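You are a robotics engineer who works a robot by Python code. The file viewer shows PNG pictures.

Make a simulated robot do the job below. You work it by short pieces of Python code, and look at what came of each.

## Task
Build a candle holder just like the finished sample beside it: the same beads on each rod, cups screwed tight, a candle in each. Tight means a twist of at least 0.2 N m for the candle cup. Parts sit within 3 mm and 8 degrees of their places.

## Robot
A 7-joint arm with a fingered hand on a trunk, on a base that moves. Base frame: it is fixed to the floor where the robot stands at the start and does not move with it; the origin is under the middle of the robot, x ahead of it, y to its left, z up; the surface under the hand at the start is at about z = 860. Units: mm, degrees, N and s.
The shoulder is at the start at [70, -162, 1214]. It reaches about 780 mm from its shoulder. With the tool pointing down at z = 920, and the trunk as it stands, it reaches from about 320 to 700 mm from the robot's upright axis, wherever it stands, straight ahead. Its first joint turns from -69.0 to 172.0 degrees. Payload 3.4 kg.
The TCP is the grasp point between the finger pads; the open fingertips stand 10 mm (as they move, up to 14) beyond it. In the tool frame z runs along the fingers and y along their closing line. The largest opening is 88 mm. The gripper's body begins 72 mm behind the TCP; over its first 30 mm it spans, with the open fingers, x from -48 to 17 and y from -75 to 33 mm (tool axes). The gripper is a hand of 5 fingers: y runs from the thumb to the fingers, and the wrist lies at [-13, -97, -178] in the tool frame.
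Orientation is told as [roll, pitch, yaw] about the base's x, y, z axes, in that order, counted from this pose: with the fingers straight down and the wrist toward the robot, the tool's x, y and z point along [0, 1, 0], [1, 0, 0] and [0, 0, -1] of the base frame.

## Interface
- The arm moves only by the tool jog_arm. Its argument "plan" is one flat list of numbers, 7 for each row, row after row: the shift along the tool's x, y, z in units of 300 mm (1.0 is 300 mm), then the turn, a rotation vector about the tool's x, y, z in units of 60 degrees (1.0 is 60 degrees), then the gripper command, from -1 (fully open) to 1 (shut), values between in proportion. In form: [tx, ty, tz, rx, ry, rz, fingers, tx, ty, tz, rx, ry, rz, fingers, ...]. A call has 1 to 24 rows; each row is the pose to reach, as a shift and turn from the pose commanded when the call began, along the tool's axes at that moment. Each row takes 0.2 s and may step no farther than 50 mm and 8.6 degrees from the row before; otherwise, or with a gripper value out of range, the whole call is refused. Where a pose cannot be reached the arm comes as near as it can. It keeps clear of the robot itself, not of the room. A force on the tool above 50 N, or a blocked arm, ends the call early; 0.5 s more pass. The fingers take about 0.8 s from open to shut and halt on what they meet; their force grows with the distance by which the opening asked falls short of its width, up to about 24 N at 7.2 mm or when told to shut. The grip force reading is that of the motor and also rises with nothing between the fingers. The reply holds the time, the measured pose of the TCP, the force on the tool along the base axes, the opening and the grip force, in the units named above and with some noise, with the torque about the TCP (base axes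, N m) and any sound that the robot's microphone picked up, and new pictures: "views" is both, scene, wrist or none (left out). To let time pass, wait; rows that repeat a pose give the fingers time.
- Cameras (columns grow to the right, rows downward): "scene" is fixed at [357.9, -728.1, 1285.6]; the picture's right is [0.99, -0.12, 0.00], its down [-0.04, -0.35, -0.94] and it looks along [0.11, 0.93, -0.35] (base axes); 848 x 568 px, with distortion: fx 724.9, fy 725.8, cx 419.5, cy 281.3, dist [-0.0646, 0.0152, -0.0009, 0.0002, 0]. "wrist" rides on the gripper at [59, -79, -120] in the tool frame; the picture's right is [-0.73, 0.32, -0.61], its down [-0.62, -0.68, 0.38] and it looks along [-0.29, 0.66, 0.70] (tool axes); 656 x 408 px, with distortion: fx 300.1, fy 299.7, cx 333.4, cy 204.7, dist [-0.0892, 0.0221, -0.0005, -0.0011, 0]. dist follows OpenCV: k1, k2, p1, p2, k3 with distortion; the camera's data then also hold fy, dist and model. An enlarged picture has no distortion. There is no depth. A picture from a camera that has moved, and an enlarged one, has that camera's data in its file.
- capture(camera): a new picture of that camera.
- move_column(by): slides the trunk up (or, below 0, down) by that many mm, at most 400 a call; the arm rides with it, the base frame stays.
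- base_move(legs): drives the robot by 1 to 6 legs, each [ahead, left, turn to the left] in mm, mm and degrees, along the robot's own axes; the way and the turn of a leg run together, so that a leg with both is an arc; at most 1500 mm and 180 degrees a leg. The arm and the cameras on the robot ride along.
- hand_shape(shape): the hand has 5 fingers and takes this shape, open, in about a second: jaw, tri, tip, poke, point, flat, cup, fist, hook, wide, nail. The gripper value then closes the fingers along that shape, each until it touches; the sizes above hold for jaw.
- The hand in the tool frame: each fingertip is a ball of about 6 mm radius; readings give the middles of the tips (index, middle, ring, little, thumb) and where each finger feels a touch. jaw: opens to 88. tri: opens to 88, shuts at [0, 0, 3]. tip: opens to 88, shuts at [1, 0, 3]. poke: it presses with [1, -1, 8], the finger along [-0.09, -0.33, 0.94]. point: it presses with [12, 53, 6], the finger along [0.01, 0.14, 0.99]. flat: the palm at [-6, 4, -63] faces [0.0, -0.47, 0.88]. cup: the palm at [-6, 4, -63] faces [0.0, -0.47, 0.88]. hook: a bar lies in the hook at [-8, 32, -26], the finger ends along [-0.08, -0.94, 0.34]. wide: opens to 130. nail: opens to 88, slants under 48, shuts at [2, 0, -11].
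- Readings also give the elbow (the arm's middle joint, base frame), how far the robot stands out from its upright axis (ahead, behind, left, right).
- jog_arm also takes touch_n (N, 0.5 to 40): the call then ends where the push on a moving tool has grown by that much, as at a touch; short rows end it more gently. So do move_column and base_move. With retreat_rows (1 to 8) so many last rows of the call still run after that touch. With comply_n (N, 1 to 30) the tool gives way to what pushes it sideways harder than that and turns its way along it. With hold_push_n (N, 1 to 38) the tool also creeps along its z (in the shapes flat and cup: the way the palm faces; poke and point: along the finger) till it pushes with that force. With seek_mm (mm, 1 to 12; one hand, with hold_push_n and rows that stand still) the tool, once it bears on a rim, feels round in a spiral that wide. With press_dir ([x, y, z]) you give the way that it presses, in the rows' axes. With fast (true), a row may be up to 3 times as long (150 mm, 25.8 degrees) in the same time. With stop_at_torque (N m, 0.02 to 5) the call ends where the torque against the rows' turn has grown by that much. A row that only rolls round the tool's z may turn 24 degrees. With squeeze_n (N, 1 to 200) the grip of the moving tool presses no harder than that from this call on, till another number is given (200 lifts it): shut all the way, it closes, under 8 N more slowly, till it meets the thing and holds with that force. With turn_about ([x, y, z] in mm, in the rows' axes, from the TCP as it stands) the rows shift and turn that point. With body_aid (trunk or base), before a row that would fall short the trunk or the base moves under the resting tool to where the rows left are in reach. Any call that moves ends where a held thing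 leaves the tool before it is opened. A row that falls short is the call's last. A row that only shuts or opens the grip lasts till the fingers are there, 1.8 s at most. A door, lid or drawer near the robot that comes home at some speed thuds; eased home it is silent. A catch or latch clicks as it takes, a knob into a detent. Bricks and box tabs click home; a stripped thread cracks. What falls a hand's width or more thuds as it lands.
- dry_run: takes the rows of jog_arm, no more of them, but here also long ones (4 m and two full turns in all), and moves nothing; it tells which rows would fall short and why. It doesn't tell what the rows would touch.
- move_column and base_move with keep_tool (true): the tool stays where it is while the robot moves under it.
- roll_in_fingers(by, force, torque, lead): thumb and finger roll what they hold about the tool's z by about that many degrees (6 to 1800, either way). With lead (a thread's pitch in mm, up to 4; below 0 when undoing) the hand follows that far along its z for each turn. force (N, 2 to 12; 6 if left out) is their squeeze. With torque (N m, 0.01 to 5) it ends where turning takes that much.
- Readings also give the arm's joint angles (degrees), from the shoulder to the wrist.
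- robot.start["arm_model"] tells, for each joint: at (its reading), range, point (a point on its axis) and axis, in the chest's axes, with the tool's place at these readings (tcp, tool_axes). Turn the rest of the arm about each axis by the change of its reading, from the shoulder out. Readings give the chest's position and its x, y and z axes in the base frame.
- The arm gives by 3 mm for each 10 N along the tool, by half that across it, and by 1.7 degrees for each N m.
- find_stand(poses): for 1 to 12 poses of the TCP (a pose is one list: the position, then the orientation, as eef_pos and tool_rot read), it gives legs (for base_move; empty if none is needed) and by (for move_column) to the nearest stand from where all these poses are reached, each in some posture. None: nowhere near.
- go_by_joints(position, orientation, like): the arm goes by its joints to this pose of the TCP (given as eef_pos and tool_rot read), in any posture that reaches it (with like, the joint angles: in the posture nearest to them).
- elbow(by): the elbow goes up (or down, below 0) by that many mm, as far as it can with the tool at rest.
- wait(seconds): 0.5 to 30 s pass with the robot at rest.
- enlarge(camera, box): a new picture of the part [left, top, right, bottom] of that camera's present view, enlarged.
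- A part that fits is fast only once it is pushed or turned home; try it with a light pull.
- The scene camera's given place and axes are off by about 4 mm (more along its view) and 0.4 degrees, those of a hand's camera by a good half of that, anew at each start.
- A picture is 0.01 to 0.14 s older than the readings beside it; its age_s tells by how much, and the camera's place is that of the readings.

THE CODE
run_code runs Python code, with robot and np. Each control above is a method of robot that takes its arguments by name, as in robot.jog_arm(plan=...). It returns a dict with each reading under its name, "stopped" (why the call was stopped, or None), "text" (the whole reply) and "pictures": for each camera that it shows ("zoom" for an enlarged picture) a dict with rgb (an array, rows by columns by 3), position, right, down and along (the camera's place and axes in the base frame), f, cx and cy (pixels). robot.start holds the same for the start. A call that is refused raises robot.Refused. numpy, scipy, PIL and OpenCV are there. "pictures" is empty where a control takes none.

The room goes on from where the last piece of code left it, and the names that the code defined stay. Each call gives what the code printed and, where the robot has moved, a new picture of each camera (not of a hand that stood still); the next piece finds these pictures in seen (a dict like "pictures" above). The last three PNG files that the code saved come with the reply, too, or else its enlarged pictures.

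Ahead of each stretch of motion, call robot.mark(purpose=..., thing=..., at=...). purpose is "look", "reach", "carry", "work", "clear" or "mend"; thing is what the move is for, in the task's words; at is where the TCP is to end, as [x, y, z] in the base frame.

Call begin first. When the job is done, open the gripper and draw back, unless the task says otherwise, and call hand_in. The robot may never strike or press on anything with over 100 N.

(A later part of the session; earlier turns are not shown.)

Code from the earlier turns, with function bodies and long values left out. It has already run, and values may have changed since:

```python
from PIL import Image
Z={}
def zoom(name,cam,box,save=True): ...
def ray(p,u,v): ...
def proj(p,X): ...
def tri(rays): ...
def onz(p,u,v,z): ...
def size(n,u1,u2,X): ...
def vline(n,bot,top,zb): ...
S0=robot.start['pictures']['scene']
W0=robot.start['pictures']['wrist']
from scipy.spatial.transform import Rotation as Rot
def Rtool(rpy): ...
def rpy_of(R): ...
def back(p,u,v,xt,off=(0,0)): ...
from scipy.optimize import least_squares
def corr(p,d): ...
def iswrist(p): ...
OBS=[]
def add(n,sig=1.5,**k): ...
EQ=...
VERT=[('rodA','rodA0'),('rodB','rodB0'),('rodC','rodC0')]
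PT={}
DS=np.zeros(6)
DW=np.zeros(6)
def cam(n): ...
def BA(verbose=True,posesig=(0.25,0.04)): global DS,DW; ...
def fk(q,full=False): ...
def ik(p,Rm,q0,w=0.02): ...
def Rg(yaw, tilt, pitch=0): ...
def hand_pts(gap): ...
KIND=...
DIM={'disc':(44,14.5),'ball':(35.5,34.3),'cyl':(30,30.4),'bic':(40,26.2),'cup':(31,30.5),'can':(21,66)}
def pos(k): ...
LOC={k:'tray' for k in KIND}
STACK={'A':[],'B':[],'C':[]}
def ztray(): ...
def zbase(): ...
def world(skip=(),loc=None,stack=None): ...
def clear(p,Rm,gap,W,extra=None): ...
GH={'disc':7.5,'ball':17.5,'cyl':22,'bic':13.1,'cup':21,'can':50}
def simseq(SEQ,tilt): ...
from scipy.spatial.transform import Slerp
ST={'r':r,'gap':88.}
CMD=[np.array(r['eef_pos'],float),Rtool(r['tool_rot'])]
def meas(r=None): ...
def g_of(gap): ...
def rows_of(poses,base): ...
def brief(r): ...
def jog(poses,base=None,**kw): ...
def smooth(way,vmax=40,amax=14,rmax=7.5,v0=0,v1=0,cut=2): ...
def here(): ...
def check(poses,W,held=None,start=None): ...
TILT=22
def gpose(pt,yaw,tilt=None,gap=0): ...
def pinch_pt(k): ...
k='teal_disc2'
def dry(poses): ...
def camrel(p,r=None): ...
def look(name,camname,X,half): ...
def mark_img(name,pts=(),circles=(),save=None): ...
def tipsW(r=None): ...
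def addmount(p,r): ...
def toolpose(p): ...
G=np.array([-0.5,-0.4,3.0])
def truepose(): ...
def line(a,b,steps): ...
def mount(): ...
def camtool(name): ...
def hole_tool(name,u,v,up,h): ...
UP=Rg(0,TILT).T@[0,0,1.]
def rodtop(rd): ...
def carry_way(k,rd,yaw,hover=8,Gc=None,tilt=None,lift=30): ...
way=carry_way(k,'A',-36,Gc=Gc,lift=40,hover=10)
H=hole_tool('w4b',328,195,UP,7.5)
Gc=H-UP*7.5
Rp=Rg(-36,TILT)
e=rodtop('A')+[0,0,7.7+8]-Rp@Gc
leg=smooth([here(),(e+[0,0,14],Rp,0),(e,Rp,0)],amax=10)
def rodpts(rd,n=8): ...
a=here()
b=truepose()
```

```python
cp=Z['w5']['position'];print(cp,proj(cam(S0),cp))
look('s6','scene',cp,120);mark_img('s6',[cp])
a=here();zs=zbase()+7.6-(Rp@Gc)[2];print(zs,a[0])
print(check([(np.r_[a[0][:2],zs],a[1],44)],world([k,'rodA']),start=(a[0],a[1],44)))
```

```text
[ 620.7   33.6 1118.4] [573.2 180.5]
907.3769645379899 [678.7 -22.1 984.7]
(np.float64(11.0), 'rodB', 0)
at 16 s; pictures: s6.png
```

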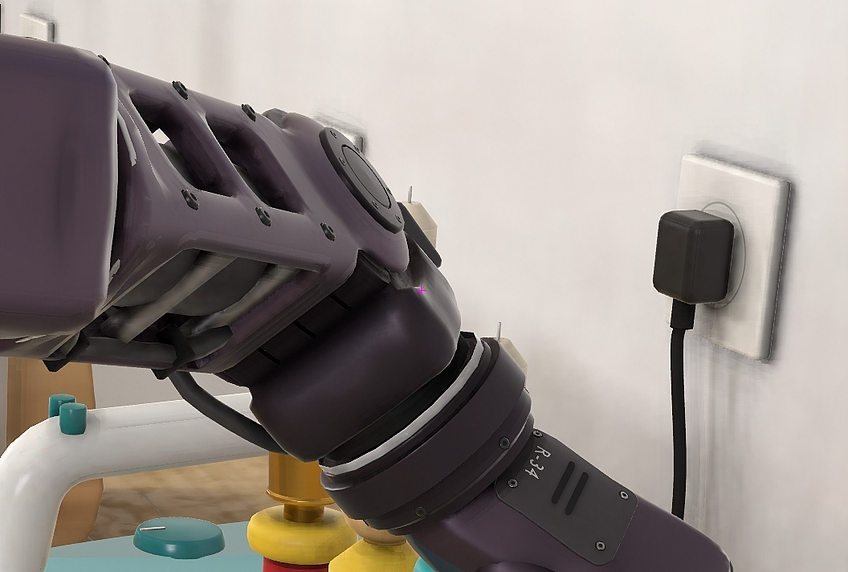

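```python
D=a[0][2]-zs+1.5
r=jog([(a[0]-[0,0,d],a[1],0) for d in np.linspace(0,D,17)[1:]],touch_n=3)
b=truepose();print('cam-cmd',b[0]-CMD[0],'centre',b[0]+b[1]@Gc)
look('s5','scene',CMD[0]+[0,0,10],90);mark_img('s5',[rodtop('A'),b[0]+b[1]@H],[(b[0]+b[1]@Gc,22)])
```

```text
t 19.1 pos [679.2, -21.6, 908.0] rot [21.9, 0.1, -36.3] F [0.9, 0.2, 1.0] T [0.03, -0.03, -0.01] gap 35.6 grip 8.0  
  | touch: [[-0.4, 18.8, 3.0], -, -, -, [-1.4, -22.8, 1.7]]
  | joints allow a turn about the tool's z of: [40.0, -100.0]
  tips [0.1, 22.4, 2.7] [-0.7, -28.4, 1.1] q [81.3, 11.4, -107.3, 60.4, -133.5, 54.7, -64.0]
  meas-cmd [0.5 0.5 2.1] [-0.   0.1 -0.3]
cam-cmd [0.2 0.4 0.7] centre [677.6 -19.7 903.6]
at 19 s; pictures: scene, wrist, s5.png
```

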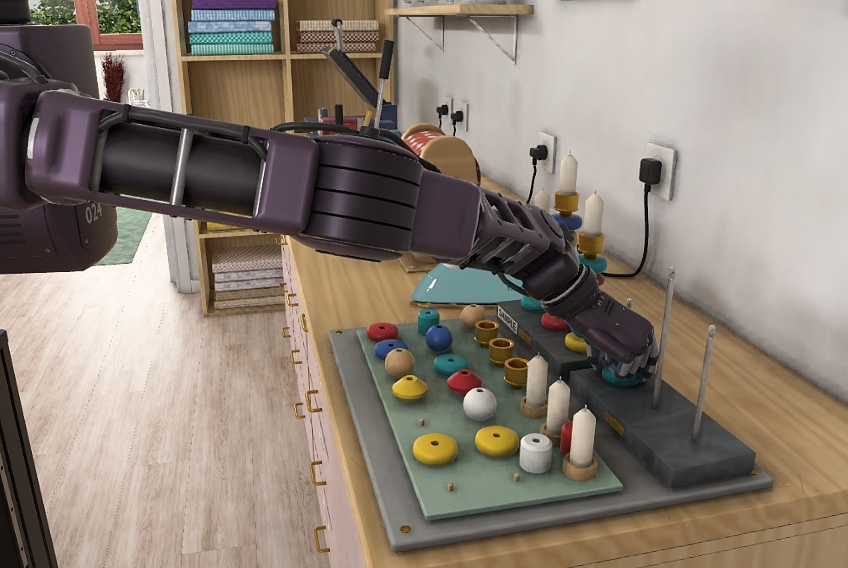

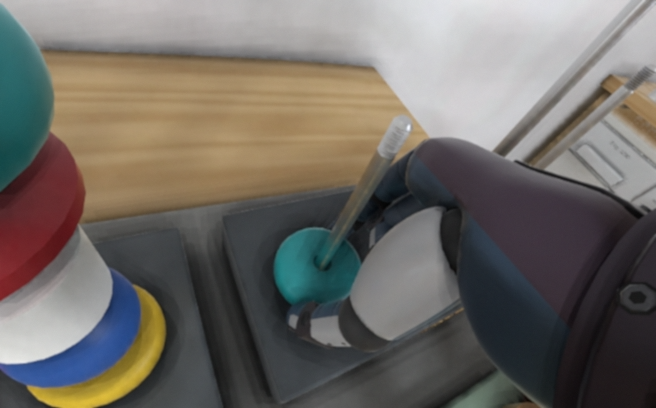

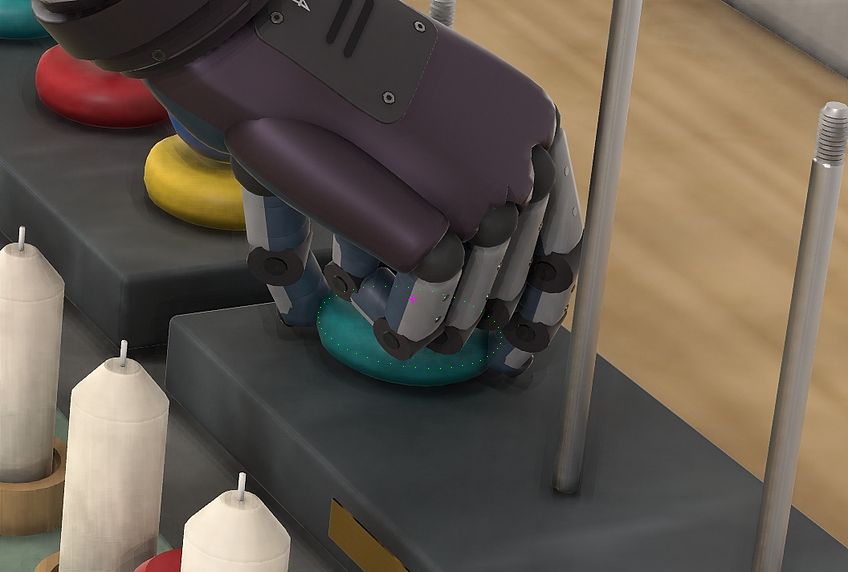

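```python
def done(k,rd): LOC[k]=rd;STACK[rd].append(k)
done(k,'A')
def leave_way(knext,yaw,gap_open,gap_next,tilt=None,above=32,rise=None,back=(-0.93,-0.37)):
    a=here();bk=np.array([back[0],back[1],0]);pre=gpose(pinch_pt(knext)+[0,0,above],yaw,tilt,gap=gap_next)
    sl=Slerp([0,1],Rot.from_matrix([a[1],pre[1]]))
    z1=max(a[0][2]+45,990) if rise is None else a[0][2]+rise
    p1=a[0]+[0,0,26]
    p2=a[0]+bk*45;p2[2]=z1
    p3=a[0]+bk*90;p3[2]=max(z1,1000)
    p4=pre[0]+[0,0,55]+(p3-pre[0])*[.12,.12,0]
    return [(a[0],a[1],gap_open),(p1,a[1],gap_open),(p2,a[1],gap_open),(p3,sl(.15).as_matrix(),gap_open),(p4,pre[1],gap_next),pre]
k='yel_disc1';YAW=-28
way=leave_way(k,YAW,54,58);leg=smooth(way,amax=12)
for p in leg: print(p[0],rpy_of(p[1]),round(p[2]))
print(check(leg,world(),start=way[0]),check(leg[2:],world(),start=leg[1]),dry(leg))
```

```text
[678.7 -22.1 912.7] [ 22.   0. -36.] 54
[675.8 -23.2 930.6] [ 22.   0. -36.] 54
[661.3 -29.  955.9] [ 22.   0. -36.] 54
[637.3 -38.6 983.6] [ 22.    0.  -35.9] 54
[604.7 -51.8 996.4] [ 22.   0. -35.] 54
[570.2 -67.7 994.9] [ 22.    0.  -33.5] 55
[536.1 -84.1 990.3] [ 22.    0.  -31.7] 56
[ 502.4 -100.4  983.4] [ 22.   0. -30.] 57
[ 470.7 -115.9  969.6] [ 22.    0.  -28.5] 58
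[ 453.9 -124.1  947. ] [ 22.   0. -28.] 58
[ 448.3 -126.8  929.8] [ 22.   0. -28.] 58
[ 446.2 -127.8  923.4] [ 22.   0. -28.] 58
(np.float64(2.6), 'teal_disc2', 0) (np.float64(12.6), 'rodA', 0) every row is in reach
at 19 s; pictures: scene, wrist
```

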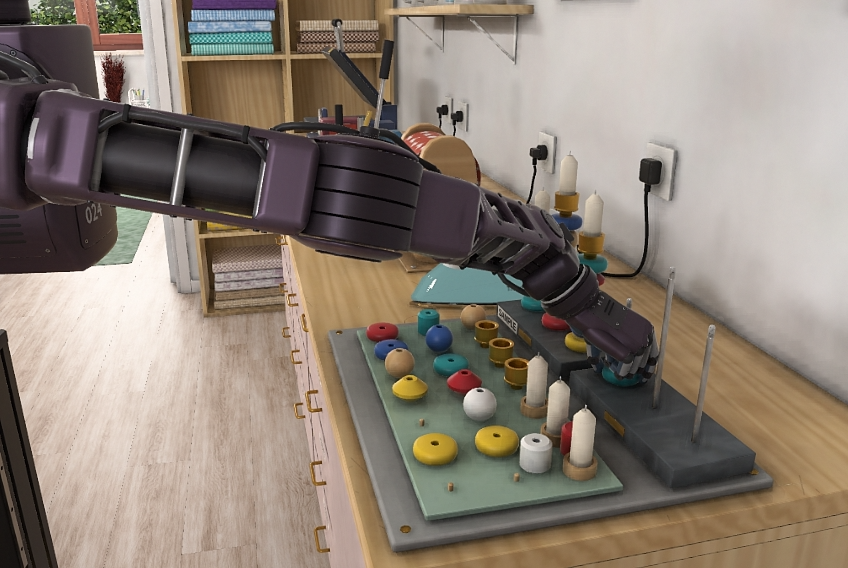

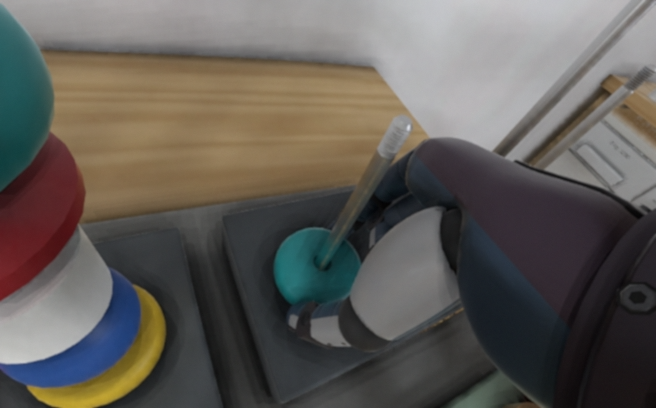

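```python
def fl(x): return [round(float(v),1) for v in x]
robot.mark(purpose='clear',thing='teal disc bead',at=fl(CMD[0]))
r=jog([way[0]])
robot.mark(purpose='reach',thing='yellow disc bead',at=fl(pinch_pt(k)))
r=jog(leg)
def pickview(k):
    b=truepose();print('cam-cmd',b[0]-CMD[0])
    d,hh=DIM[KIND[k]]
    look('wp','wrist',pos(k),90);mark_img('wp',[pos(k)],[(pinch_pt(k),d/2)]);print('pred',proj(cam('wp'),pos(k)))
pickview(k)
```

```text
t 20.4 pos [678.8, -21.5, 907.7] rot [21.9, 0.2, -36.3] F [0.1, 0.9, 1.4] T [0.04, 0.05, 0.01] gap 51.9 grip 0.1  
  | mean force: [0.1, 0.18, 0.88]
  | touch: [-, -, -, -, [-4.2, -33.4, 10.0]]
  | joints allow a turn about the tool's z of: [40.0, -100.0]
  tips [-0.1, 29.2, 4.3] [0.6, -29.8, 4.0] q [81.3, 11.4, -107.3, 60.3, -133.5, 54.7, -64.1]
  meas-cmd [0.1 0.6 1.8] [ 0.   0.2 -0.3]
t 23.3 pos [444.2, -126.2, 924.7] rot [22.1, 0.1, -28.1] F [0.4, -0.9, 0.5] T [-0.02, -0.03, 0.02] gap 59.5 grip 0.1  
  | joints allow a turn about the tool's z of: [360.0, -10.0]
  tips [0.1, 34.6, 3.1] [0.1, -35.4, 2.9] q [90.1, 50.6, -121.3, 133.3, -157.3, 73.0, -41.4]
  meas-cmd [-2.   1.6  1.3] [ 0.1  0.  -0.1]
cam-cmd [-0.3  1.7  0.6]
pred [330.9 203.6]
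at 23 s; pictures: scene, wrist, wp.png
```

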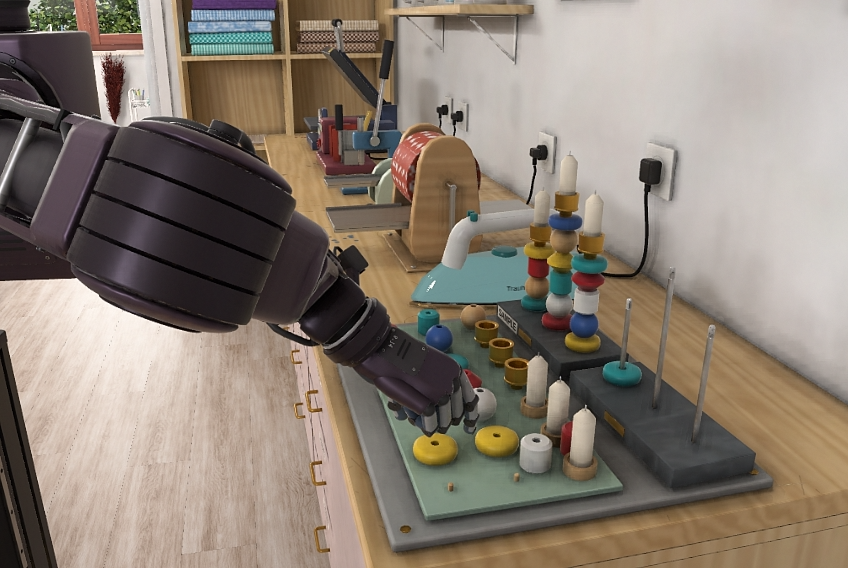

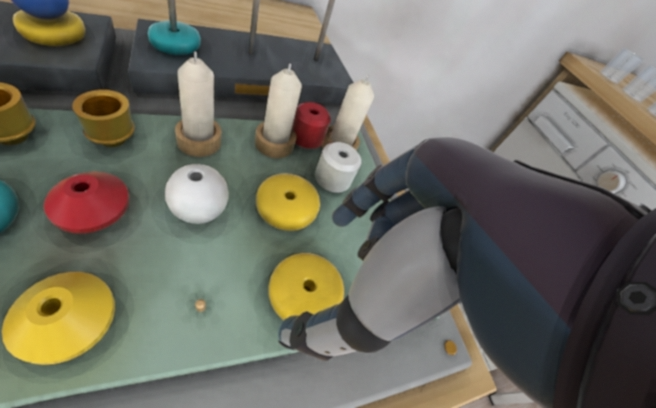

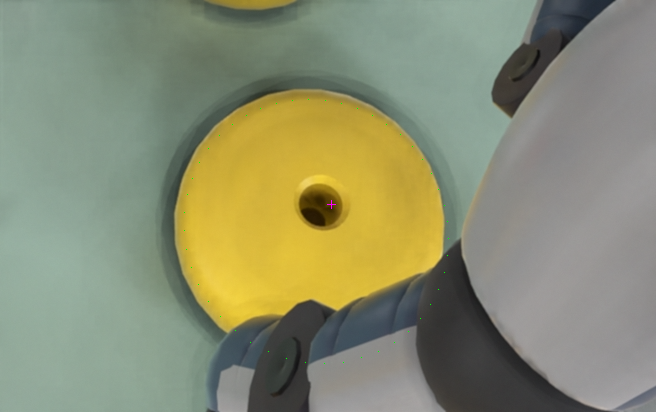

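```python
def totool(X,b=None):
    b=b or CMD;return (np.array(X)-b[0])@b[1]
print(proj(camtool('wp'),totool(pos(k))))
def seen_at(name,u,v,z,b=None):
    b=b or CMD;o,d=ray(camtool(name),u,v);o=b[0]+b[1]@o;d=b[1]@d;return o+d*(z-o[2])/d[2]
print(seen_at('wp',322,202,pos(k)[2])-pos(k))
look('s6','scene',Z['wp']['position'],71);mark_img('s6',[Z['wp']['position']])
look('s7','scene',CMD[0],71);mark_img('s7',[CMD[0]+CMD[1]@np.array(t) for t in ([0,34.6,3],[0,-35.4,3])]+[pos(k)])
```

```text
[320.9 204.6]
[ 0.4 -0.2  0. ]
at 23 s; pictures: s6.png, s7.png
```

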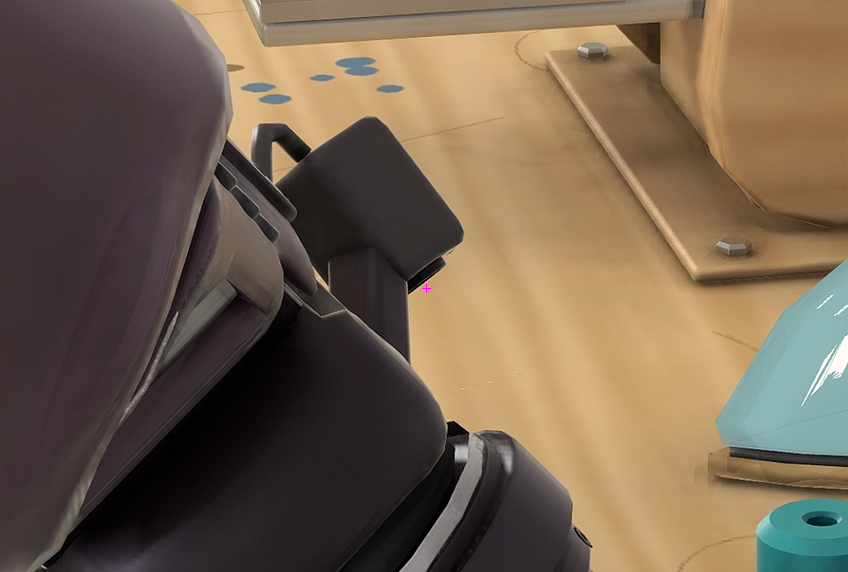

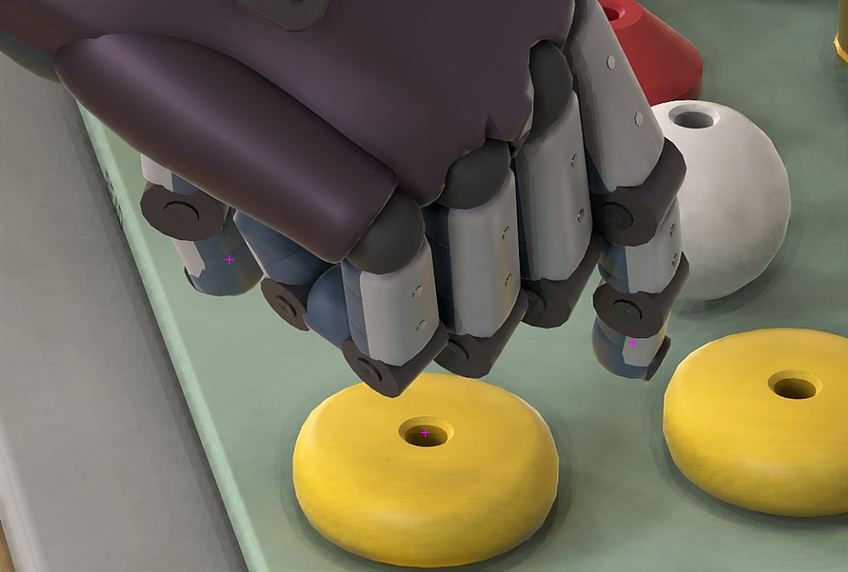

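```python
MT=mount();print(MT[0])
def mount(): return MT
def setpose(name,b):
    p=Z[name];p['position']=b[0]+b[1]@MT[0];p['right'],p['down'],p['along']=(b[1]@MT[1]).T
C0=(np.array([307.3,132.7,1137.9]),Rtool([0.1,0,0.1]));C1=(np.array([475,-111.3,1027.2]),Rg(-18,19));C2=(np.array([452.3,-186.4,923.5]),Rg(-22,22));C4=(np.array([642,-48.2,1030.6]),Rg(-36,22))
for n in Z:
    if n in('w_a','w_b','w_c','w_d'): setpose(n,C0)
    elif n.startswith('w1'): setpose(n,C1)
    elif n.startswith('w2'): setpose(n,C2)
    elif n.startswith('w4'): setpose(n,C4)
Z['wp1']=Z['wp'];setpose('wp1',CMD);add('wp1',1.5,yel_disc1=(322,202));Z['s7a']=Z['s7']
def W_(b,t): return b[0]+b[1]@np.array(t,float)
KN=[('h_tip2',183,493,W_(C0,[0,-50.3,1.5]),4),('h_tip2',618,487,W_(C0,[.7,49.4,2]),4),('h1',176,404,W_(C1,[0,-37.8,3]),4),('h1',648,443,W_(C1,[0,37,3]),4),
    ('w2i',337,207,W_(C2,[0,36,2.8]),6),('w2t',336,195,W_(C2,[0,-36.7,3]),10),('s7a',226,259,W_(CMD,[0,-35.6,3]),5),('s7a',629,342,W_(CMD,[0,34.8,3]),5)]
_look=look
def look(name,camname,X,half):
    p=dict(S0) if camname=='scene' else dict(W0)
    if camname=='wrist': p['position']=CMD[0]+CMD[1]@MT[0];p['right'],p['down'],p['along']=(CMD[1]@MT[1]).T
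    u,v=proj(cam(p),X);Wd,Hd=(848,568) if camname=='scene' else (656,408)
    hw=half;hh=half*Hd/Wd;u=np.clip(u,hw,Wd-hw);v=np.clip(v,hh,Hd-hh)
    Z[name]=robot.enlarge(camera=camname,box=[int(u-hw),int(v-hh),int(u+hw),int(v+hh)])['pictures']['zoom']
    if camname=='wrist': setpose(name,CMD)
    return Z[name]
BA()
```

```text
[  59.5  -79.2 -120.5]
DS [ 7.24 -2.35 -6.68  0.18 -0.27 -0.09] [1.28 0.87 0.87 0.06 0.1  0.08] 
DW [ 0.02 -0.29  6.37 -0.34  0.08 -0.39] [0.53 0.42 0.41 0.08 0.07 0.09] cost 75.0116082669555
blue_ball [483.8 111.3 915.3] [0.5 0.6 0.4]
blue_disc [421.  104.2 895.7] [0.5 0.6 0.4]
can1 [567.8 -54.7 948.1] [0.5 0.5 0.5]
can2 [ 574.6 -111.3  948.1] [0.5 0.6 0.5]
can3 [ 581.8 -168.8  948.1] [0.5 0.5 0.5]
cup1 [547.1 118.6 911.5] [0.7 0.7 0.5]
cup2 [554.5  60.8 911.6] [0.5 0.6 0.5]
cup3 [561.1   3.2 911.6] [0.5 0.6 0.5]
red_bic [497.5  -4.3 907.6] [0.4 0.6 0.4]
red_cyl [ 585.7 -139.5  911.4] [0.6 0.6 0.5]
red_disc [413.3 161.2 895.7] [0.6 0.6 0.4]
rodA [678.1 -19.6 996.1] [0.6 0.5 0.6]
rodA0 [678.4 -19.8 897.1] [0.6 0.6 0.6]
rodB [ 690.   -88.7 1056.4] [0.5 0.6 0.5]
rodB0 [690.1 -88.8 897.1] [0.6 0.6 0.6]
rodC [ 701.5 -157.6 1022.5] [0.5 0.6 0.5]
rodC0 [ 701.7 -157.8  897.1] [0.6 0.6 0.6]
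swA [ 638.7  209.8 1071.9] [0.8 0.7 0.7]
swB [ 650.4  141.1 1132.5] [0.7 0.7 0.6]
swC [ 662.2   71.9 1098.3] [0.6 0.7 0.6]
teal_cyl [476.6 168.6 911.4] [0.6 0.6 0.5]
teal_disc1 [490.8  53.8 895.7] [0.5 0.6 0.4]
teal_disc2 [ 453.8 -184.5  895.8] [0.4 0.5 0.4]
tray_bl [378.9 187.6 880.5] [0.7 0.7 0.5]
tray_fl [ 427.9 -218.7  880.4] [0.4 0.5 0.5]
tray_fr [ 615.3 -195.4  880.4] [0.7 1.  0.5]
white_ball [504.4 -61.9 915.5] [0.4 0.5 0.4]
white_cyl [ 540.1 -157.1  911.4] [0.4 0.5 0.5]
wood1 [427.3  45.9 915.5] [0.4 0.5 0.4]
wood2 [540.3 176.3 915.3] [0.7 0.7 0.5]
yel_bic [434.1 -11.8 907.6] [0.4 0.5 0.4]
yel_disc1 [ 447.1 -127.3  895.8] [0.4 0.5 0.4]
yel_disc2 [ 510.9 -119.8  895.8] [0.4 0.5 0.4]
res s_a tray_bl [-2.7  1.9]
res w_b tray_bl [ 0.5 -2.1]
res w1f rodA [-2.4  3.6]
res w1b white_cyl [-2.9  0.5]
res w1b red_cyl [-2.2  0.3]
res w1b can2 [-3.3 -0.1]
res w2c can2 [ 2.6 -0.2]
res w4 rodA [  2.  -12.9]
res wp1 yel_disc1 [-1.7 -4.9]
at 23 s; pictures: none, as the robot has not moved
```

```python
POSES={'C0':C0,'C1':C1,'C2':C2,'C4':C4,'C5':(CMD[0].copy(),CMD[1].copy())}
GRP={}
for n in Z:
    if n in('w_a','w_b','w_c','w_d','h_tip2'): GRP[n]='C0'
    elif n.startswith('w1') or n=='h1': GRP[n]='C1'
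    elif n.startswith('w2'): GRP[n]='C2'
    elif n.startswith('w4'): GRP[n]='C4'
    elif n in('wp1','s7a'): GRP[n]='C5'
KT=[('h_tip2',183,493,[0,-50.3,1.5],4),('h_tip2',618,487,[.7,49.4,2],4),('h1',176,404,[0,-37.8,3],4),('h1',648,443,[0,37,3],4),
    ('w2i',337,207,[0,36,2.8],6),('w2t',336,195,[0,-36.7,3],10),('s7a',226,259,[0,-35.6,3],5),('s7a',629,342,[0,34.8,3],5)]
PE={}
def BA(verbose=True):
    global DS,DW
    names=sorted({o[3] for o in OBS});ix={k:i for i,k in enumerate(names)};gs=sorted(POSES);ng=len(gs)
    pics=sorted({o[0] for o in OBS}|{o[0] for o in KT})
    def res(x,detail=False):
        ds,dw=x[:6],x[6:12];E=x[12:12+6*ng].reshape(-1,6);X=x[12+6*ng:].reshape(-1,3)
        B={g:(POSES[g][0]+e[:3],Rot.from_rotvec(e[3:],degrees=True).as_matrix()@POSES[g][1]) for g,e in zip(gs,E)}
        C={}
        for n in pics:
            if iswrist(Z[n]):
                b=B[GRP[n]];p=dict(Z[n]);p['position']=b[0]+b[1]@MT[0];p['right'],p['down'],p['along']=(b[1]@MT[1]).T;C[n]=corr(p,dw)
            else: C[n]=corr(Z[n],ds)
        out=[(proj(C[n],X[ix[k]])-[u,v])/s for n,u,v,k,s in OBS]
        out+=[(proj(C[n],W_(B[GRP[n]],t))-[u,v])/s for n,u,v,t,s in KT]
        if detail: return out
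        out+=[ds/np.array([3,3,5,.35,.35,.35]),dw/np.array([1.7,1.7,5,.25,.25,.25]),(E/np.array([.7,.7,.7,.15,.15,.15])).ravel()]
        for g in EQ:
            zz=np.array([X[ix[k]][2] for k in g if k in ix]);out.append((zz-zz.mean())/0.15)
        for a,b in VERT: out.append((X[ix[a]]-X[ix[b]])[:2]/0.3)
        return np.concatenate(out)
    x0=np.r_[DS,DW,np.concatenate([PE.get(g,np.zeros(6)) for g in gs]),np.concatenate([PT[k] for k in names])]
    s=least_squares(res,x0,loss='soft_l1',f_scale=2)
    DS,DW=s.x[:6],s.x[6:12]
    for i,g in enumerate(gs): PE[g]=s.x[12+6*i:18+6*i]
    for k in names: PT[k]=s.x[12+6*ng+3*ix[k]:15+6*ng+3*ix[k]]
    with np.printoptions(precision=2): print('DS',DS,'DW',DW,'cost',s.cost);print(PE)
    if verbose:
        for k in names: print(k,PT[k])
        for o,e in zip(OBS+KT,res(s.x,True)):
            if np.abs(e).max()>1.8: print('res',o[0],o[3],e*o[4])
BA()
```

```text
DS [ 4.83 -1.14 -4.06  0.28 -0.09 -0.04] DW [-0.12 -0.49  6.88 -0.31  0.03 -0.12] cost 24.955812354454572
{'C0': array([ 0.12, -0.27,  0.22, -0.  , -0.05, -0.15]), 'C1': array([-0.55,  0.09, -0.4 , -0.08,  0.15,  0.19]), 'C2': array([-0.43, -0.09, -0.29,  0.03,  0.01, -0.05]), 'C4': array([ 0.41, -0.29,  0.26, -0.  , -0.02, -0.02]), 'C5': array([ 0.21,  0.69,  0.11,  0.01, -0.  , -0.  ])}
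blue_ball [484.2 111.5 915.8]
blue_disc [421.4 104.8 896.1]
can1 [567.1 -54.2 948.3]
can2 [ 573.9 -111.4  948.4]
can3 [ 580.7 -169.   948.4]
cup1 [547.3 118.4 912.1]
cup2 [554.1  60.9 912.2]
cup3 [560.5   3.4 912.2]
red_bic [497.3  -3.8 907.9]
red_cyl [ 584.8 -139.3  911.9]
red_disc [414.1 161.7 896.1]
rodA [677.8 -19.3 996.1]
rodA0 [678.  -19.4 897. ]
rodB [ 689.3  -88.1 1055.9]
rodB0 [689.4 -88.1 897. ]
rodC [ 700.7 -156.8 1021.9]
rodC0 [ 700.8 -157.   896.9]
swA [ 638.7  208.3 1072.8]
swB [ 650.   139.4 1132.9]
swC [ 661.6   70.5 1098.7]
teal_cyl [477.3 168.7 911.9]
teal_disc1 [490.7  54.2 896.1]
teal_disc2 [ 453.5 -183.7  896.1]
tray_bl [379.9 188.3 880.7]
tray_fl [ 427.6 -217.4  880.6]
tray_fr [ 614.2 -194.8  880.7]
white_ball [503.9 -61.4 915.9]
white_cyl [ 539.3 -156.7  911.9]
wood1 [427.2  46.4 915.9]
wood2 [540.8 176.1 915.8]
yel_bic [434.  -11.2 907.9]
yel_disc1 [ 446.9 -126.3  896.1]
yel_disc2 [ 510.3 -119.   896.1]
res s_a tray_bl [-1.8  3.1]
at 23 s; pictures: none, as the robot has not moved
```

```python
from scipy.ndimage import map_coordinates,gaussian_filter
def fit_hole(name,X0,rad=3.5,depth=1.0,rng=4,sign=1,save=True):
    c=cam(name);im=gaussian_filter(np.log(Z[name]['rgb'].astype(float).sum(2)+30),1.0)
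    an=np.linspace(0,2*np.pi,60,endpoint=False);U=np.c_[np.cos(an),np.sin(an),0*an]
    def score(X,rd):
        a=proj(c,X-[0,0,depth]+U*(rd-.35));b=proj(c,X-[0,0,depth]+U*(rd+.35))
        d=sign*(map_coordinates(im,b.T[::-1],order=1,mode='nearest')-map_coordinates(im,a.T[::-1],order=1,mode='nearest'))
        return np.tanh(d/0.25).mean()
    X=np.array(X0,float)
    for st,n in ((0.3,int(rng/.3)),(0.06,6)):
        cand=[X+[i*st,j*st,0] for i in range(-n,n+1) for j in range(-n,n+1)]
        sc=[score(x,rad) for x in cand];X=cand[int(np.argmax(sc))]
    if save: mark_img(name,[X0],[(X-[0,0,depth],rad)])
    return X,max(sc)
setpose('wp',CMD);X,sc=fit_hole('wp',pos(k));print(X-pos(k),sc)
def descend_close(k,X,yaw,tilt=None,sq=8,margin=9):
    d,hh=DIM[KIND[k]];tg=gpose(X+[0,0,GH[KIND[k]]-hh],yaw,tilt,gap=d+margin)
    leg=smooth([here(),tg],amax=9)
    print('clear',check(leg,world([k])))
    return jog(leg+[(tg[0],tg[1],0)],squeeze_n=sq)
r=descend_close(k,X,YAW)
def inhand(k,X0=None,name='wh'):
    d,hh=DIM[KIND[k]];top=CMD[0]+CMD[1]@G+[0,0,hh-GH[KIND[k]]]
    look(name,'wrist',top,80);X,sc=fit_hole(name,top)
    Gc=totool(X-[0,0,hh-GH[KIND[k]]]);print('in hand',Gc,'score',round(sc,2));return Gc
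Gc=inhand(k)
```

```text
[-0.3 -0.7  0. ] 0.9568908586078047
clear (np.float64(13.3), 'yel_disc2', 2)
t 25.8 pos [445.6, -126.6, 891.7] rot [22.1, 0.1, -28.0] F [-0.1, 0.4, 0.5] T [0.0, 0.03, 0.03] gap 36.9 grip 7.9  
  | touch: [[0.3, 21.4, 2.7], -, -, -, [-0.3, -21.0, 1.5]]
  | joints allow a turn about the tool's z of: [360.0, 0.0]
  tips [-0.5, 24.0, 2.5] [0.1, -26.7, 1.6] q [84.9, 49.1, -122.2, 129.7, -162.5, 71.7, -39.5]
  meas-cmd [-1.1  1.1  0.1] [ 0.1  0.  -0. ]
in hand [-1.2 -0.5  2.7] score 0.9
at 26 s; pictures: scene, wrist, wp.png, wh.png
```

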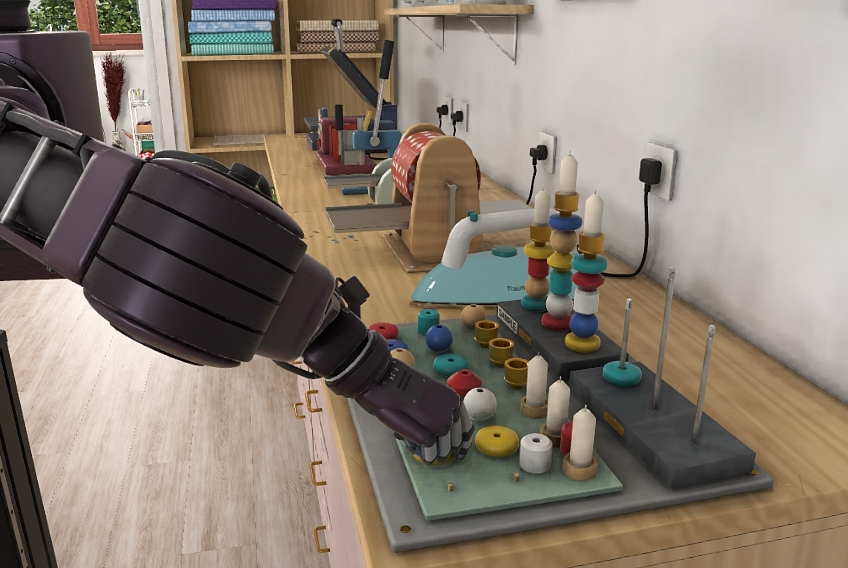

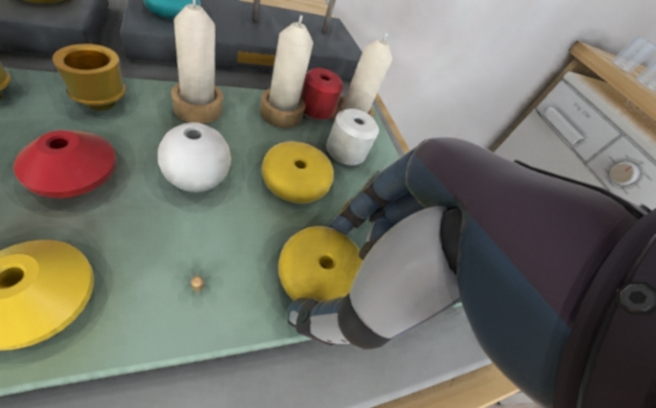

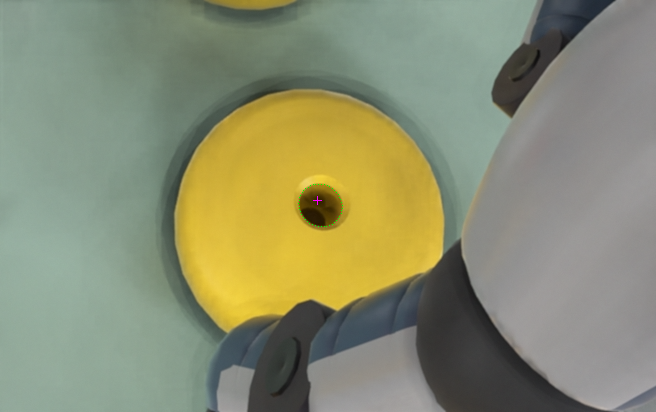

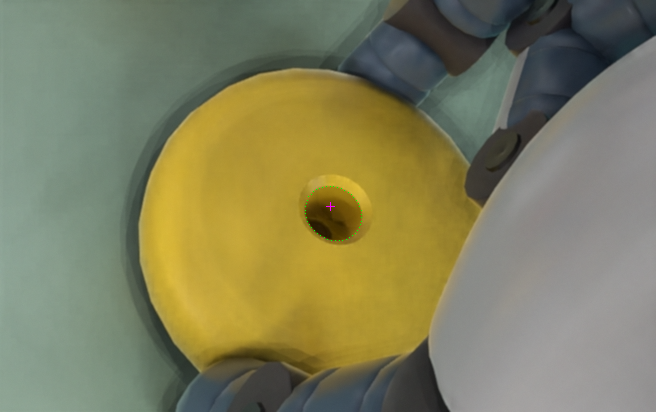

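```python
RODOFF={'A':np.zeros(3),'B':np.zeros(3),'C':np.zeros(3)}
def rodtop(rd): return PT['rod'+rd]+RODOFF[rd]
def seat_z(rd): return zbase()+sum(DIM[KIND[j]][1] for j in STACK[rd])
def carry(k,rd,yaw,Gc,tilt=None,lift=40,hover=9,way=None,minclear=6):
    robot.mark(purpose='carry',thing=NAME[k],at=fl(np.r_[rodtop(rd)[:2],seat_z(rd)+GH[KIND[k]]]))
    way=way or carry_way(k,rd,yaw,hover=hover,Gc=Gc,tilt=tilt,lift=lift);leg=smooth(way,amax=12)
    c=check(leg[2:],world([k]),held=k,start=leg[1]);c0=check(leg[:2],world([k]),held=k);d=dry(leg);print(c0,c,d)
    assert c[0]>=minclear and 'every row' in d
    return jog(leg)
def hoverview(k,rd):
    Gc=inhand(k);c=CMD[0]+CMD[1]@Gc;d,hh=DIM[KIND[k]];print('axis err',c-rodtop(rd))
    look('sh','scene',rodtop(rd)+[0,0,14],71);mark_img('sh',[rodtop(rd)],[(c+[0,0,(hh/2-GH[KIND[k]])],d/2)])
    return Gc
NAME={'teal_disc1':'teal disc bead','teal_disc2':'teal disc bead','yel_disc1':'yellow disc bead','yel_disc2':'yellow disc bead','red_disc':'red disc bead','blue_disc':'blue disc bead','wood1':'wooden ball bead','wood2':'wooden ball bead','white_ball':'white ball bead','blue_ball':'blue ball bead','teal_cyl':'teal cylinder bead','white_cyl':'white cylinder bead','red_cyl':'red cylinder bead','yel_bic':'yellow double-cone bead','red_bic':'red double-cone bead','cup1':'candle cup','cup2':'candle cup','cup3':'candle cup','can1':'candle','can2':'candle','can3':'candle'}
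r=carry(k,'C',-30,Gc);Gc=hoverview(k,'C')
```

```text
(np.float64(15.8), 'yel_disc2', 0) (np.float64(9.0), 'rodC', 9) every row is in reach
t 27.9 pos [581.3, -143.9, 1021.7] rot [22.2, 0.1, -29.2] F [-0.6, 0.4, -0.6] T [0.02, 0.02, -0.03] gap 10.7 grip 0.1 STOP stopped in row 9: the held thing left the tool; the commanded pose is now the measured one
  | joints allow a turn about the tool's z of: [90.0, -60.0]
  | stopped in row 9: the held thing left the tool; the commanded pose is now the measured one
  tips [1.0, 9.9, 4.4] [0.0, -14.0, 3.2] q [104.2, 44.7, -115.0, 106.2, -128.0, 58.3, -65.9]
  meas-cmd [0. 0. 0.] [0. 0. 0.]
in hand [0.1 4.  3.2] score 0.26
axis err [-115.3   12.    -3.2]
at 28 s; pictures: scene, wrist, wh.png, sh.png
```

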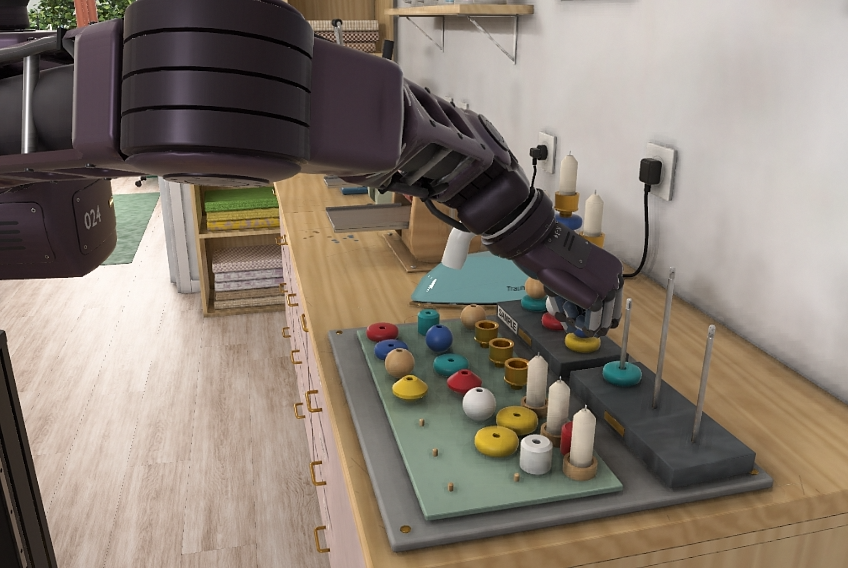

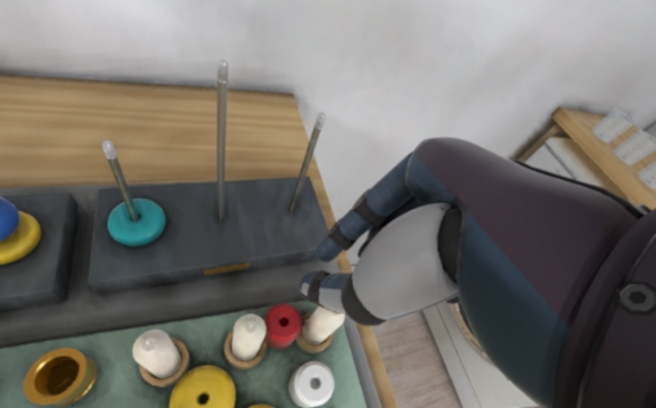

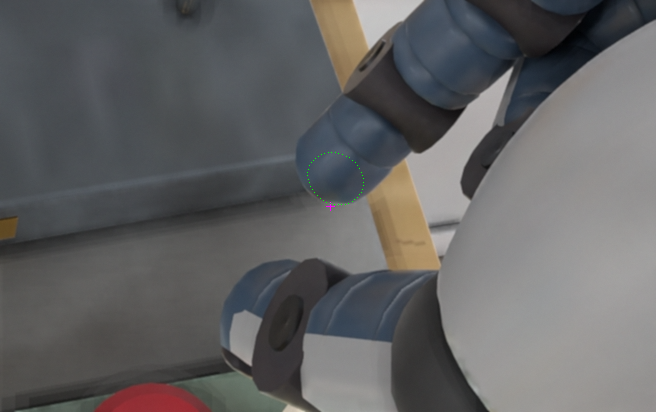

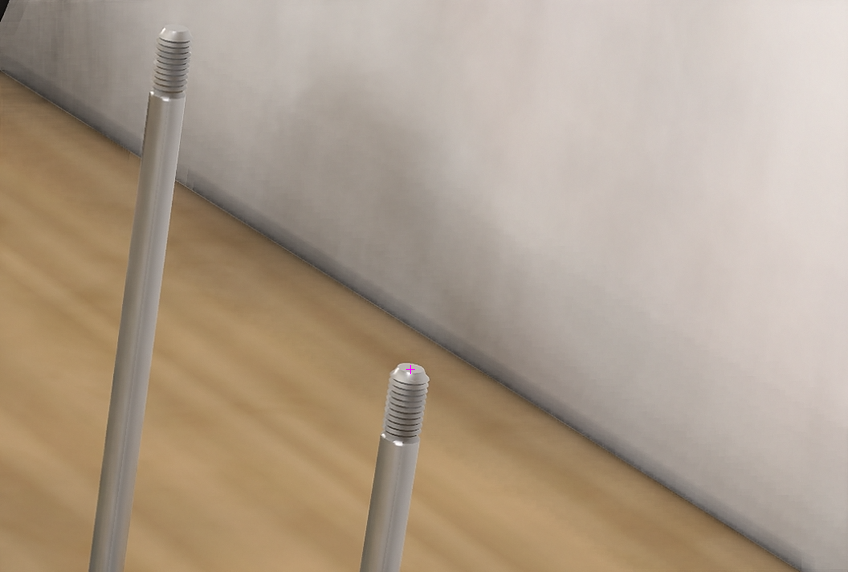

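```python
print(r['text'])
ST['gap']=10.7
look('m1','scene',np.array([540,-110,900.]),95);mark_img('m1',[pos(j) for j in ('white_ball','yel_disc2','white_cyl','can1','can2','can3','red_bic')])
look('m2','wrist',np.array([560,-120,900.]),120);mark_img('m2',[pos(j) for j in ('white_ball','yel_disc2','white_cyl','can1','can2','can3','red_cyl')])
look('m3','scene',CMD[0],71)
Image.fromarray(Z['m3']['rgb']).save('m3.png')
```

```text
time: 27.9
eef_pos: [581.3, -143.9, 1021.7]
tool_rot: [22.2, 0.1, -29.2]
wrist_force: [-0.6, 0.4, -0.6]
ft_torque: [0.02, 0.02, -0.03]
finger_gap: 10.7
grip_force: 0.1
shape: tip
fingertips: [[1.0, 9.9, 4.4], [-7.2, -2.8, -40.1], [-21.8, -6.0, -47.3], [-30.4, -7.0, -52.2], [0.0, -14.0, 3.2]]
joint angles: [104.2, 44.7, -115.0, 106.2, -128.0, 58.3, -65.9]
elbow: [301.4, -362.7, 1256.4]
joints allow a turn about the tool's z of: [90.0, -60.0]
trunk travel left (down, up): [-695.0, 245.0]
robot x, y, heading: [2.1, -1.9, 0.2]
stands out: [610.0, 261.0, 261.0, 436.0]
chest position: [0.7, -2.4, 1208.8]
chest axes: [[1.0, 0.0, 0.0004], [0.0, 1.0, 0.0025], [-0.0004, -0.0025, 1.0]]
stopped in row 9: the held thing left the tool; the commanded pose is now the measured one
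at 28 s; pictures: m1.png, m2.png, m3.png
```

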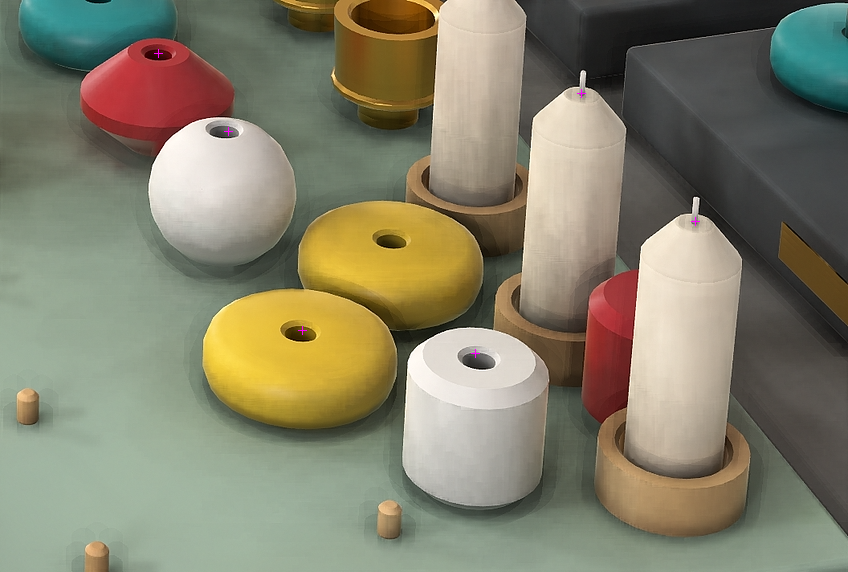

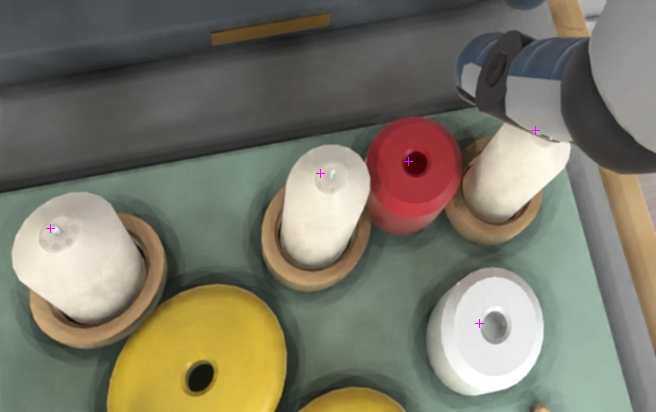

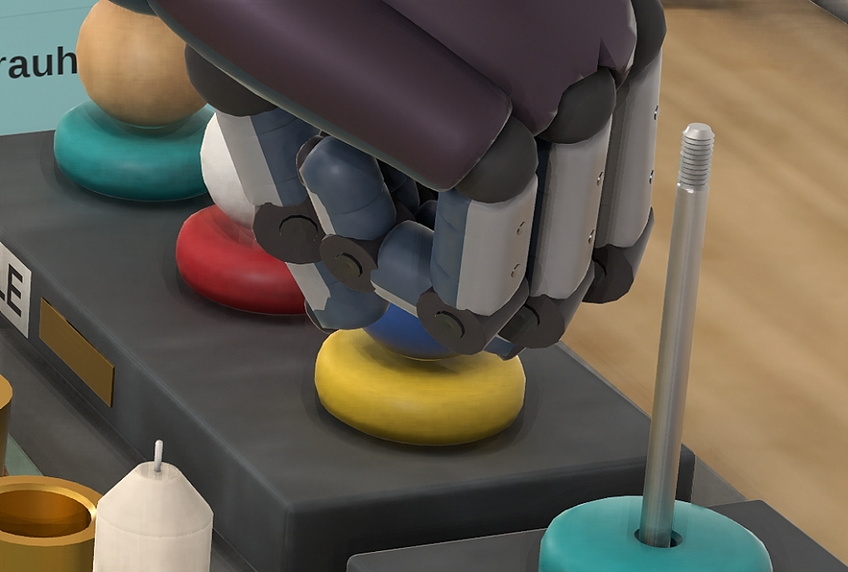

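```python
for rd in 'ABC':
    look('m'+rd,'wrist',PT['rod'+rd],55);mark_img('m'+rd,[PT['rod'+rd]]);print(proj(cam('m'+rd),PT['rod'+rd]))
for j,X0 in (('yel_disc1',onz(cam('m1'),390,240,896.1)),('yel_disc2',pos('yel_disc2')),('white_ball',pos('white_ball')),('white_cyl',pos('white_cyl'))):
    X,sc=fit_hole('m1',X0,save=False);print(j,X,X-pos(j),round(sc,2))
X,sc=fit_hole('m1',pos('red_bic'),save=False);print(X-pos('red_bic'),sc)
c=robot.capture(camera='wrist')['pictures']['wrist'];print(toolpose(c)[0],rpy_of(toolpose(c)[1]))
```

```text
[340.6 213.8]
[336.4 213.1]
[331.8 210.9]
yel_disc1 [540.  -81.7 896.1] [93.  44.6 -0. ] 0.95
yel_disc2 [ 510.  -119.   896.1] [-0.4  0.1  0. ] 0.97
white_ball [503.3 -59.9 915.9] [-0.7  1.5  0. ] 0.91
white_cyl [ 539.6 -158.3  911.9] [ 0.2 -1.6  0. ] 0.96
[0.  0.7 0. ] 0.9245068202637614
[ 582.4 -140.8 1020.6] [ 21.9   0.3 -29.3]
at 28 s; pictures: mA.png, mB.png, mC.png
```

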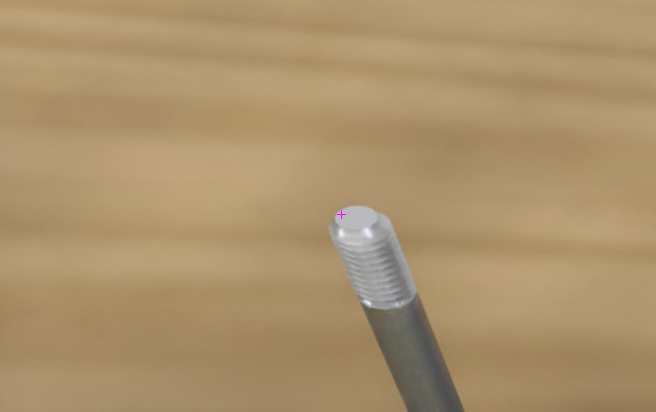

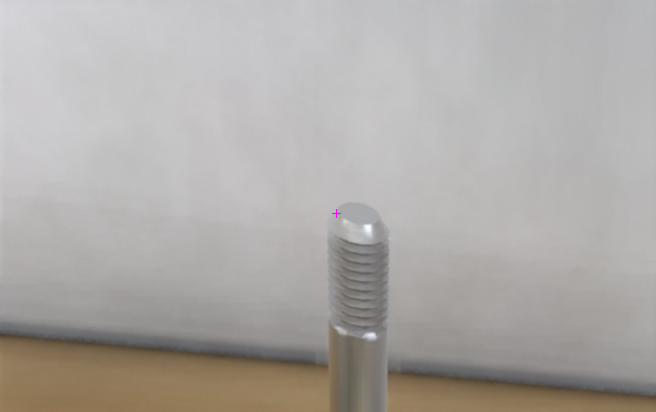

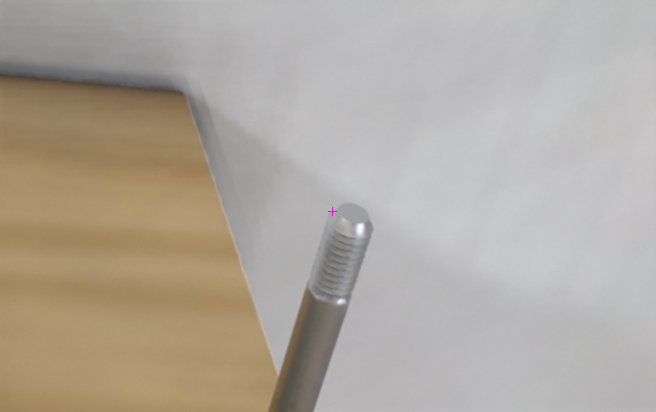

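```python
def fix_pose(obs,sig=(1.5,.15)):
    def res(e):
        b=(CMD[0]+e[:3],Rot.from_rotvec(e[3:],degrees=True).as_matrix()@CMD[1])
        return np.concatenate([(proj(camtool(n),totool(X,b))-[u,v])/s for n,u,v,X,s in obs]+[e[:3]/sig[0],e[3:]/sig[1]])
    s=least_squares(res,np.zeros(6));print('pose fix',np.round(s.x,2),np.round(s.fun[:-6],1))
    return (CMD[0]+s.x[:3],Rot.from_rotvec(s.x[3:],degrees=True).as_matrix()@CMD[1])
b=fix_pose([('mA',356,216,PT['rodA'],2),('mB',358,213,PT['rodB'],2),('mC',352,213,PT['rodC'],2),('m2',416,160,PT['red_cyl'],1.5)])
CMD[:]=b;print(CMD[0],rpy_of(CMD[1]))
OBS[:]=[o for o in OBS if o[3] not in('yel_disc1','white_ball','white_cyl','teal_disc2')]
PT['yel_disc1']=np.array([540,-82.3,896.1]);PT['white_ball']=np.array([503.3,-60.6,915.9]);PT['white_cyl']=np.array([539.6,-158.9,911.9])
def scan(k,skip=(),tilts=(22,),yaws=(30,15,5,-5,-15,-25,-35,-45,-55,-65),m=9):
    W=world([k]+list(skip));d=DIM[KIND[k]][0]
    for t in tilts: print(k,t,*[f'{y}:%s%s'%min(clear(*gpose(pinch_pt(k),y,t,g),W) for g in (d,d+m)) for y in yaws])
scan('yel_disc1',['white_ball'],(22,15,0));scan('yel_disc2',['white_ball'],(22,15,0));scan('white_ball');scan('red_disc')
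```

```text
pose fix [ 0.9  2.2 -0.8 -0.   0.1 -0. ] [ 0.7 -0.3 -0.   0.2 -0.6 -0.7 -0.6  1.3]
[ 582.2 -141.7 1020.9] [ 22.2   0.2 -29.2]
yel_disc1 22 30:-11.0can2 15:-16.7can2 5:-15.5can2 -5:-11.6can2 -15:-7.6can2 -25:-7.3can2ring -35:-10.8can2ring -45:-10.8can2ring -55:-8.9can2ring -65:-4.4can2ring
yel_disc1 15 30:-13.9can2 15:-18.0can2 5:-10.8can2 -5:-10.8can2 -15:-7.6can2 -25:-7.2can2ring -35:-10.7can2ring -45:-10.9can2ring -55:-9.0can2ring -65:-4.6can2ring
yel_disc1 0 30:-13.8can2 15:-10.0can2 5:-7.4can2 -5:-6.8can2 -15:-3.0can2 -25:-7.0can2ring -35:-10.6can2ring -45:-11.1can2ring -55:-9.2can2ring -65:-5.4can2ring
yel_disc2 22 30:-8.0yel_disc1 15:-8.4white_cyl 5:-10.4white_cyl -5:-10.4white_cyl -15:-6.8white_cyl -25:-6.6white_cyl -35:-5.0white_cyl -45:-6.2white_cyl -55:-5.3white_cyl -65:-2.7white_cyl
yel_disc2 15 30:-8.1yel_disc1 15:-5.6white_cyl 5:-6.6white_cyl -5:-6.6white_cyl -15:-6.4white_cyl -25:-4.8white_cyl -35:-4.6white_cyl -45:-5.3white_cyl -55:-5.7white_cyl -65:-3.7white_cyl
yel_disc2 0 30:-8.3yel_disc1 15:-2.5yel_disc1 5:1.7white_cyl -5:0.7white_cyl -15:0.7white_cyl -25:0.6white_cyl -35:-1.4white_cyl -45:-2.7white_cyl -55:-5.6white_cyl -65:-6.3white_cyl
white_ball 22 30:5.1can2 15:4.0yel_disc1 5:-0.3yel_disc1 -5:-2.3yel_disc1 -15:-2.3yel_disc1 -25:-2.3yel_disc1 -35:-2.3yel_disc1 -45:-2.3yel_disc1 -55:-2.3yel_disc1 -65:-1.6yel_disc1
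red_disc 22 30:7.0blue_ball 15:6.1blue_disc 5:5.9blue_disc -5:5.5blue_disc -15:5.3blue_disc -25:5.3blue_disc -35:5.3blue_disc -45:5.3blue_disc -55:3.3blue_disc -65:-0.8blue_disc
at 28 s; pictures: none, as the robot has not moved
```

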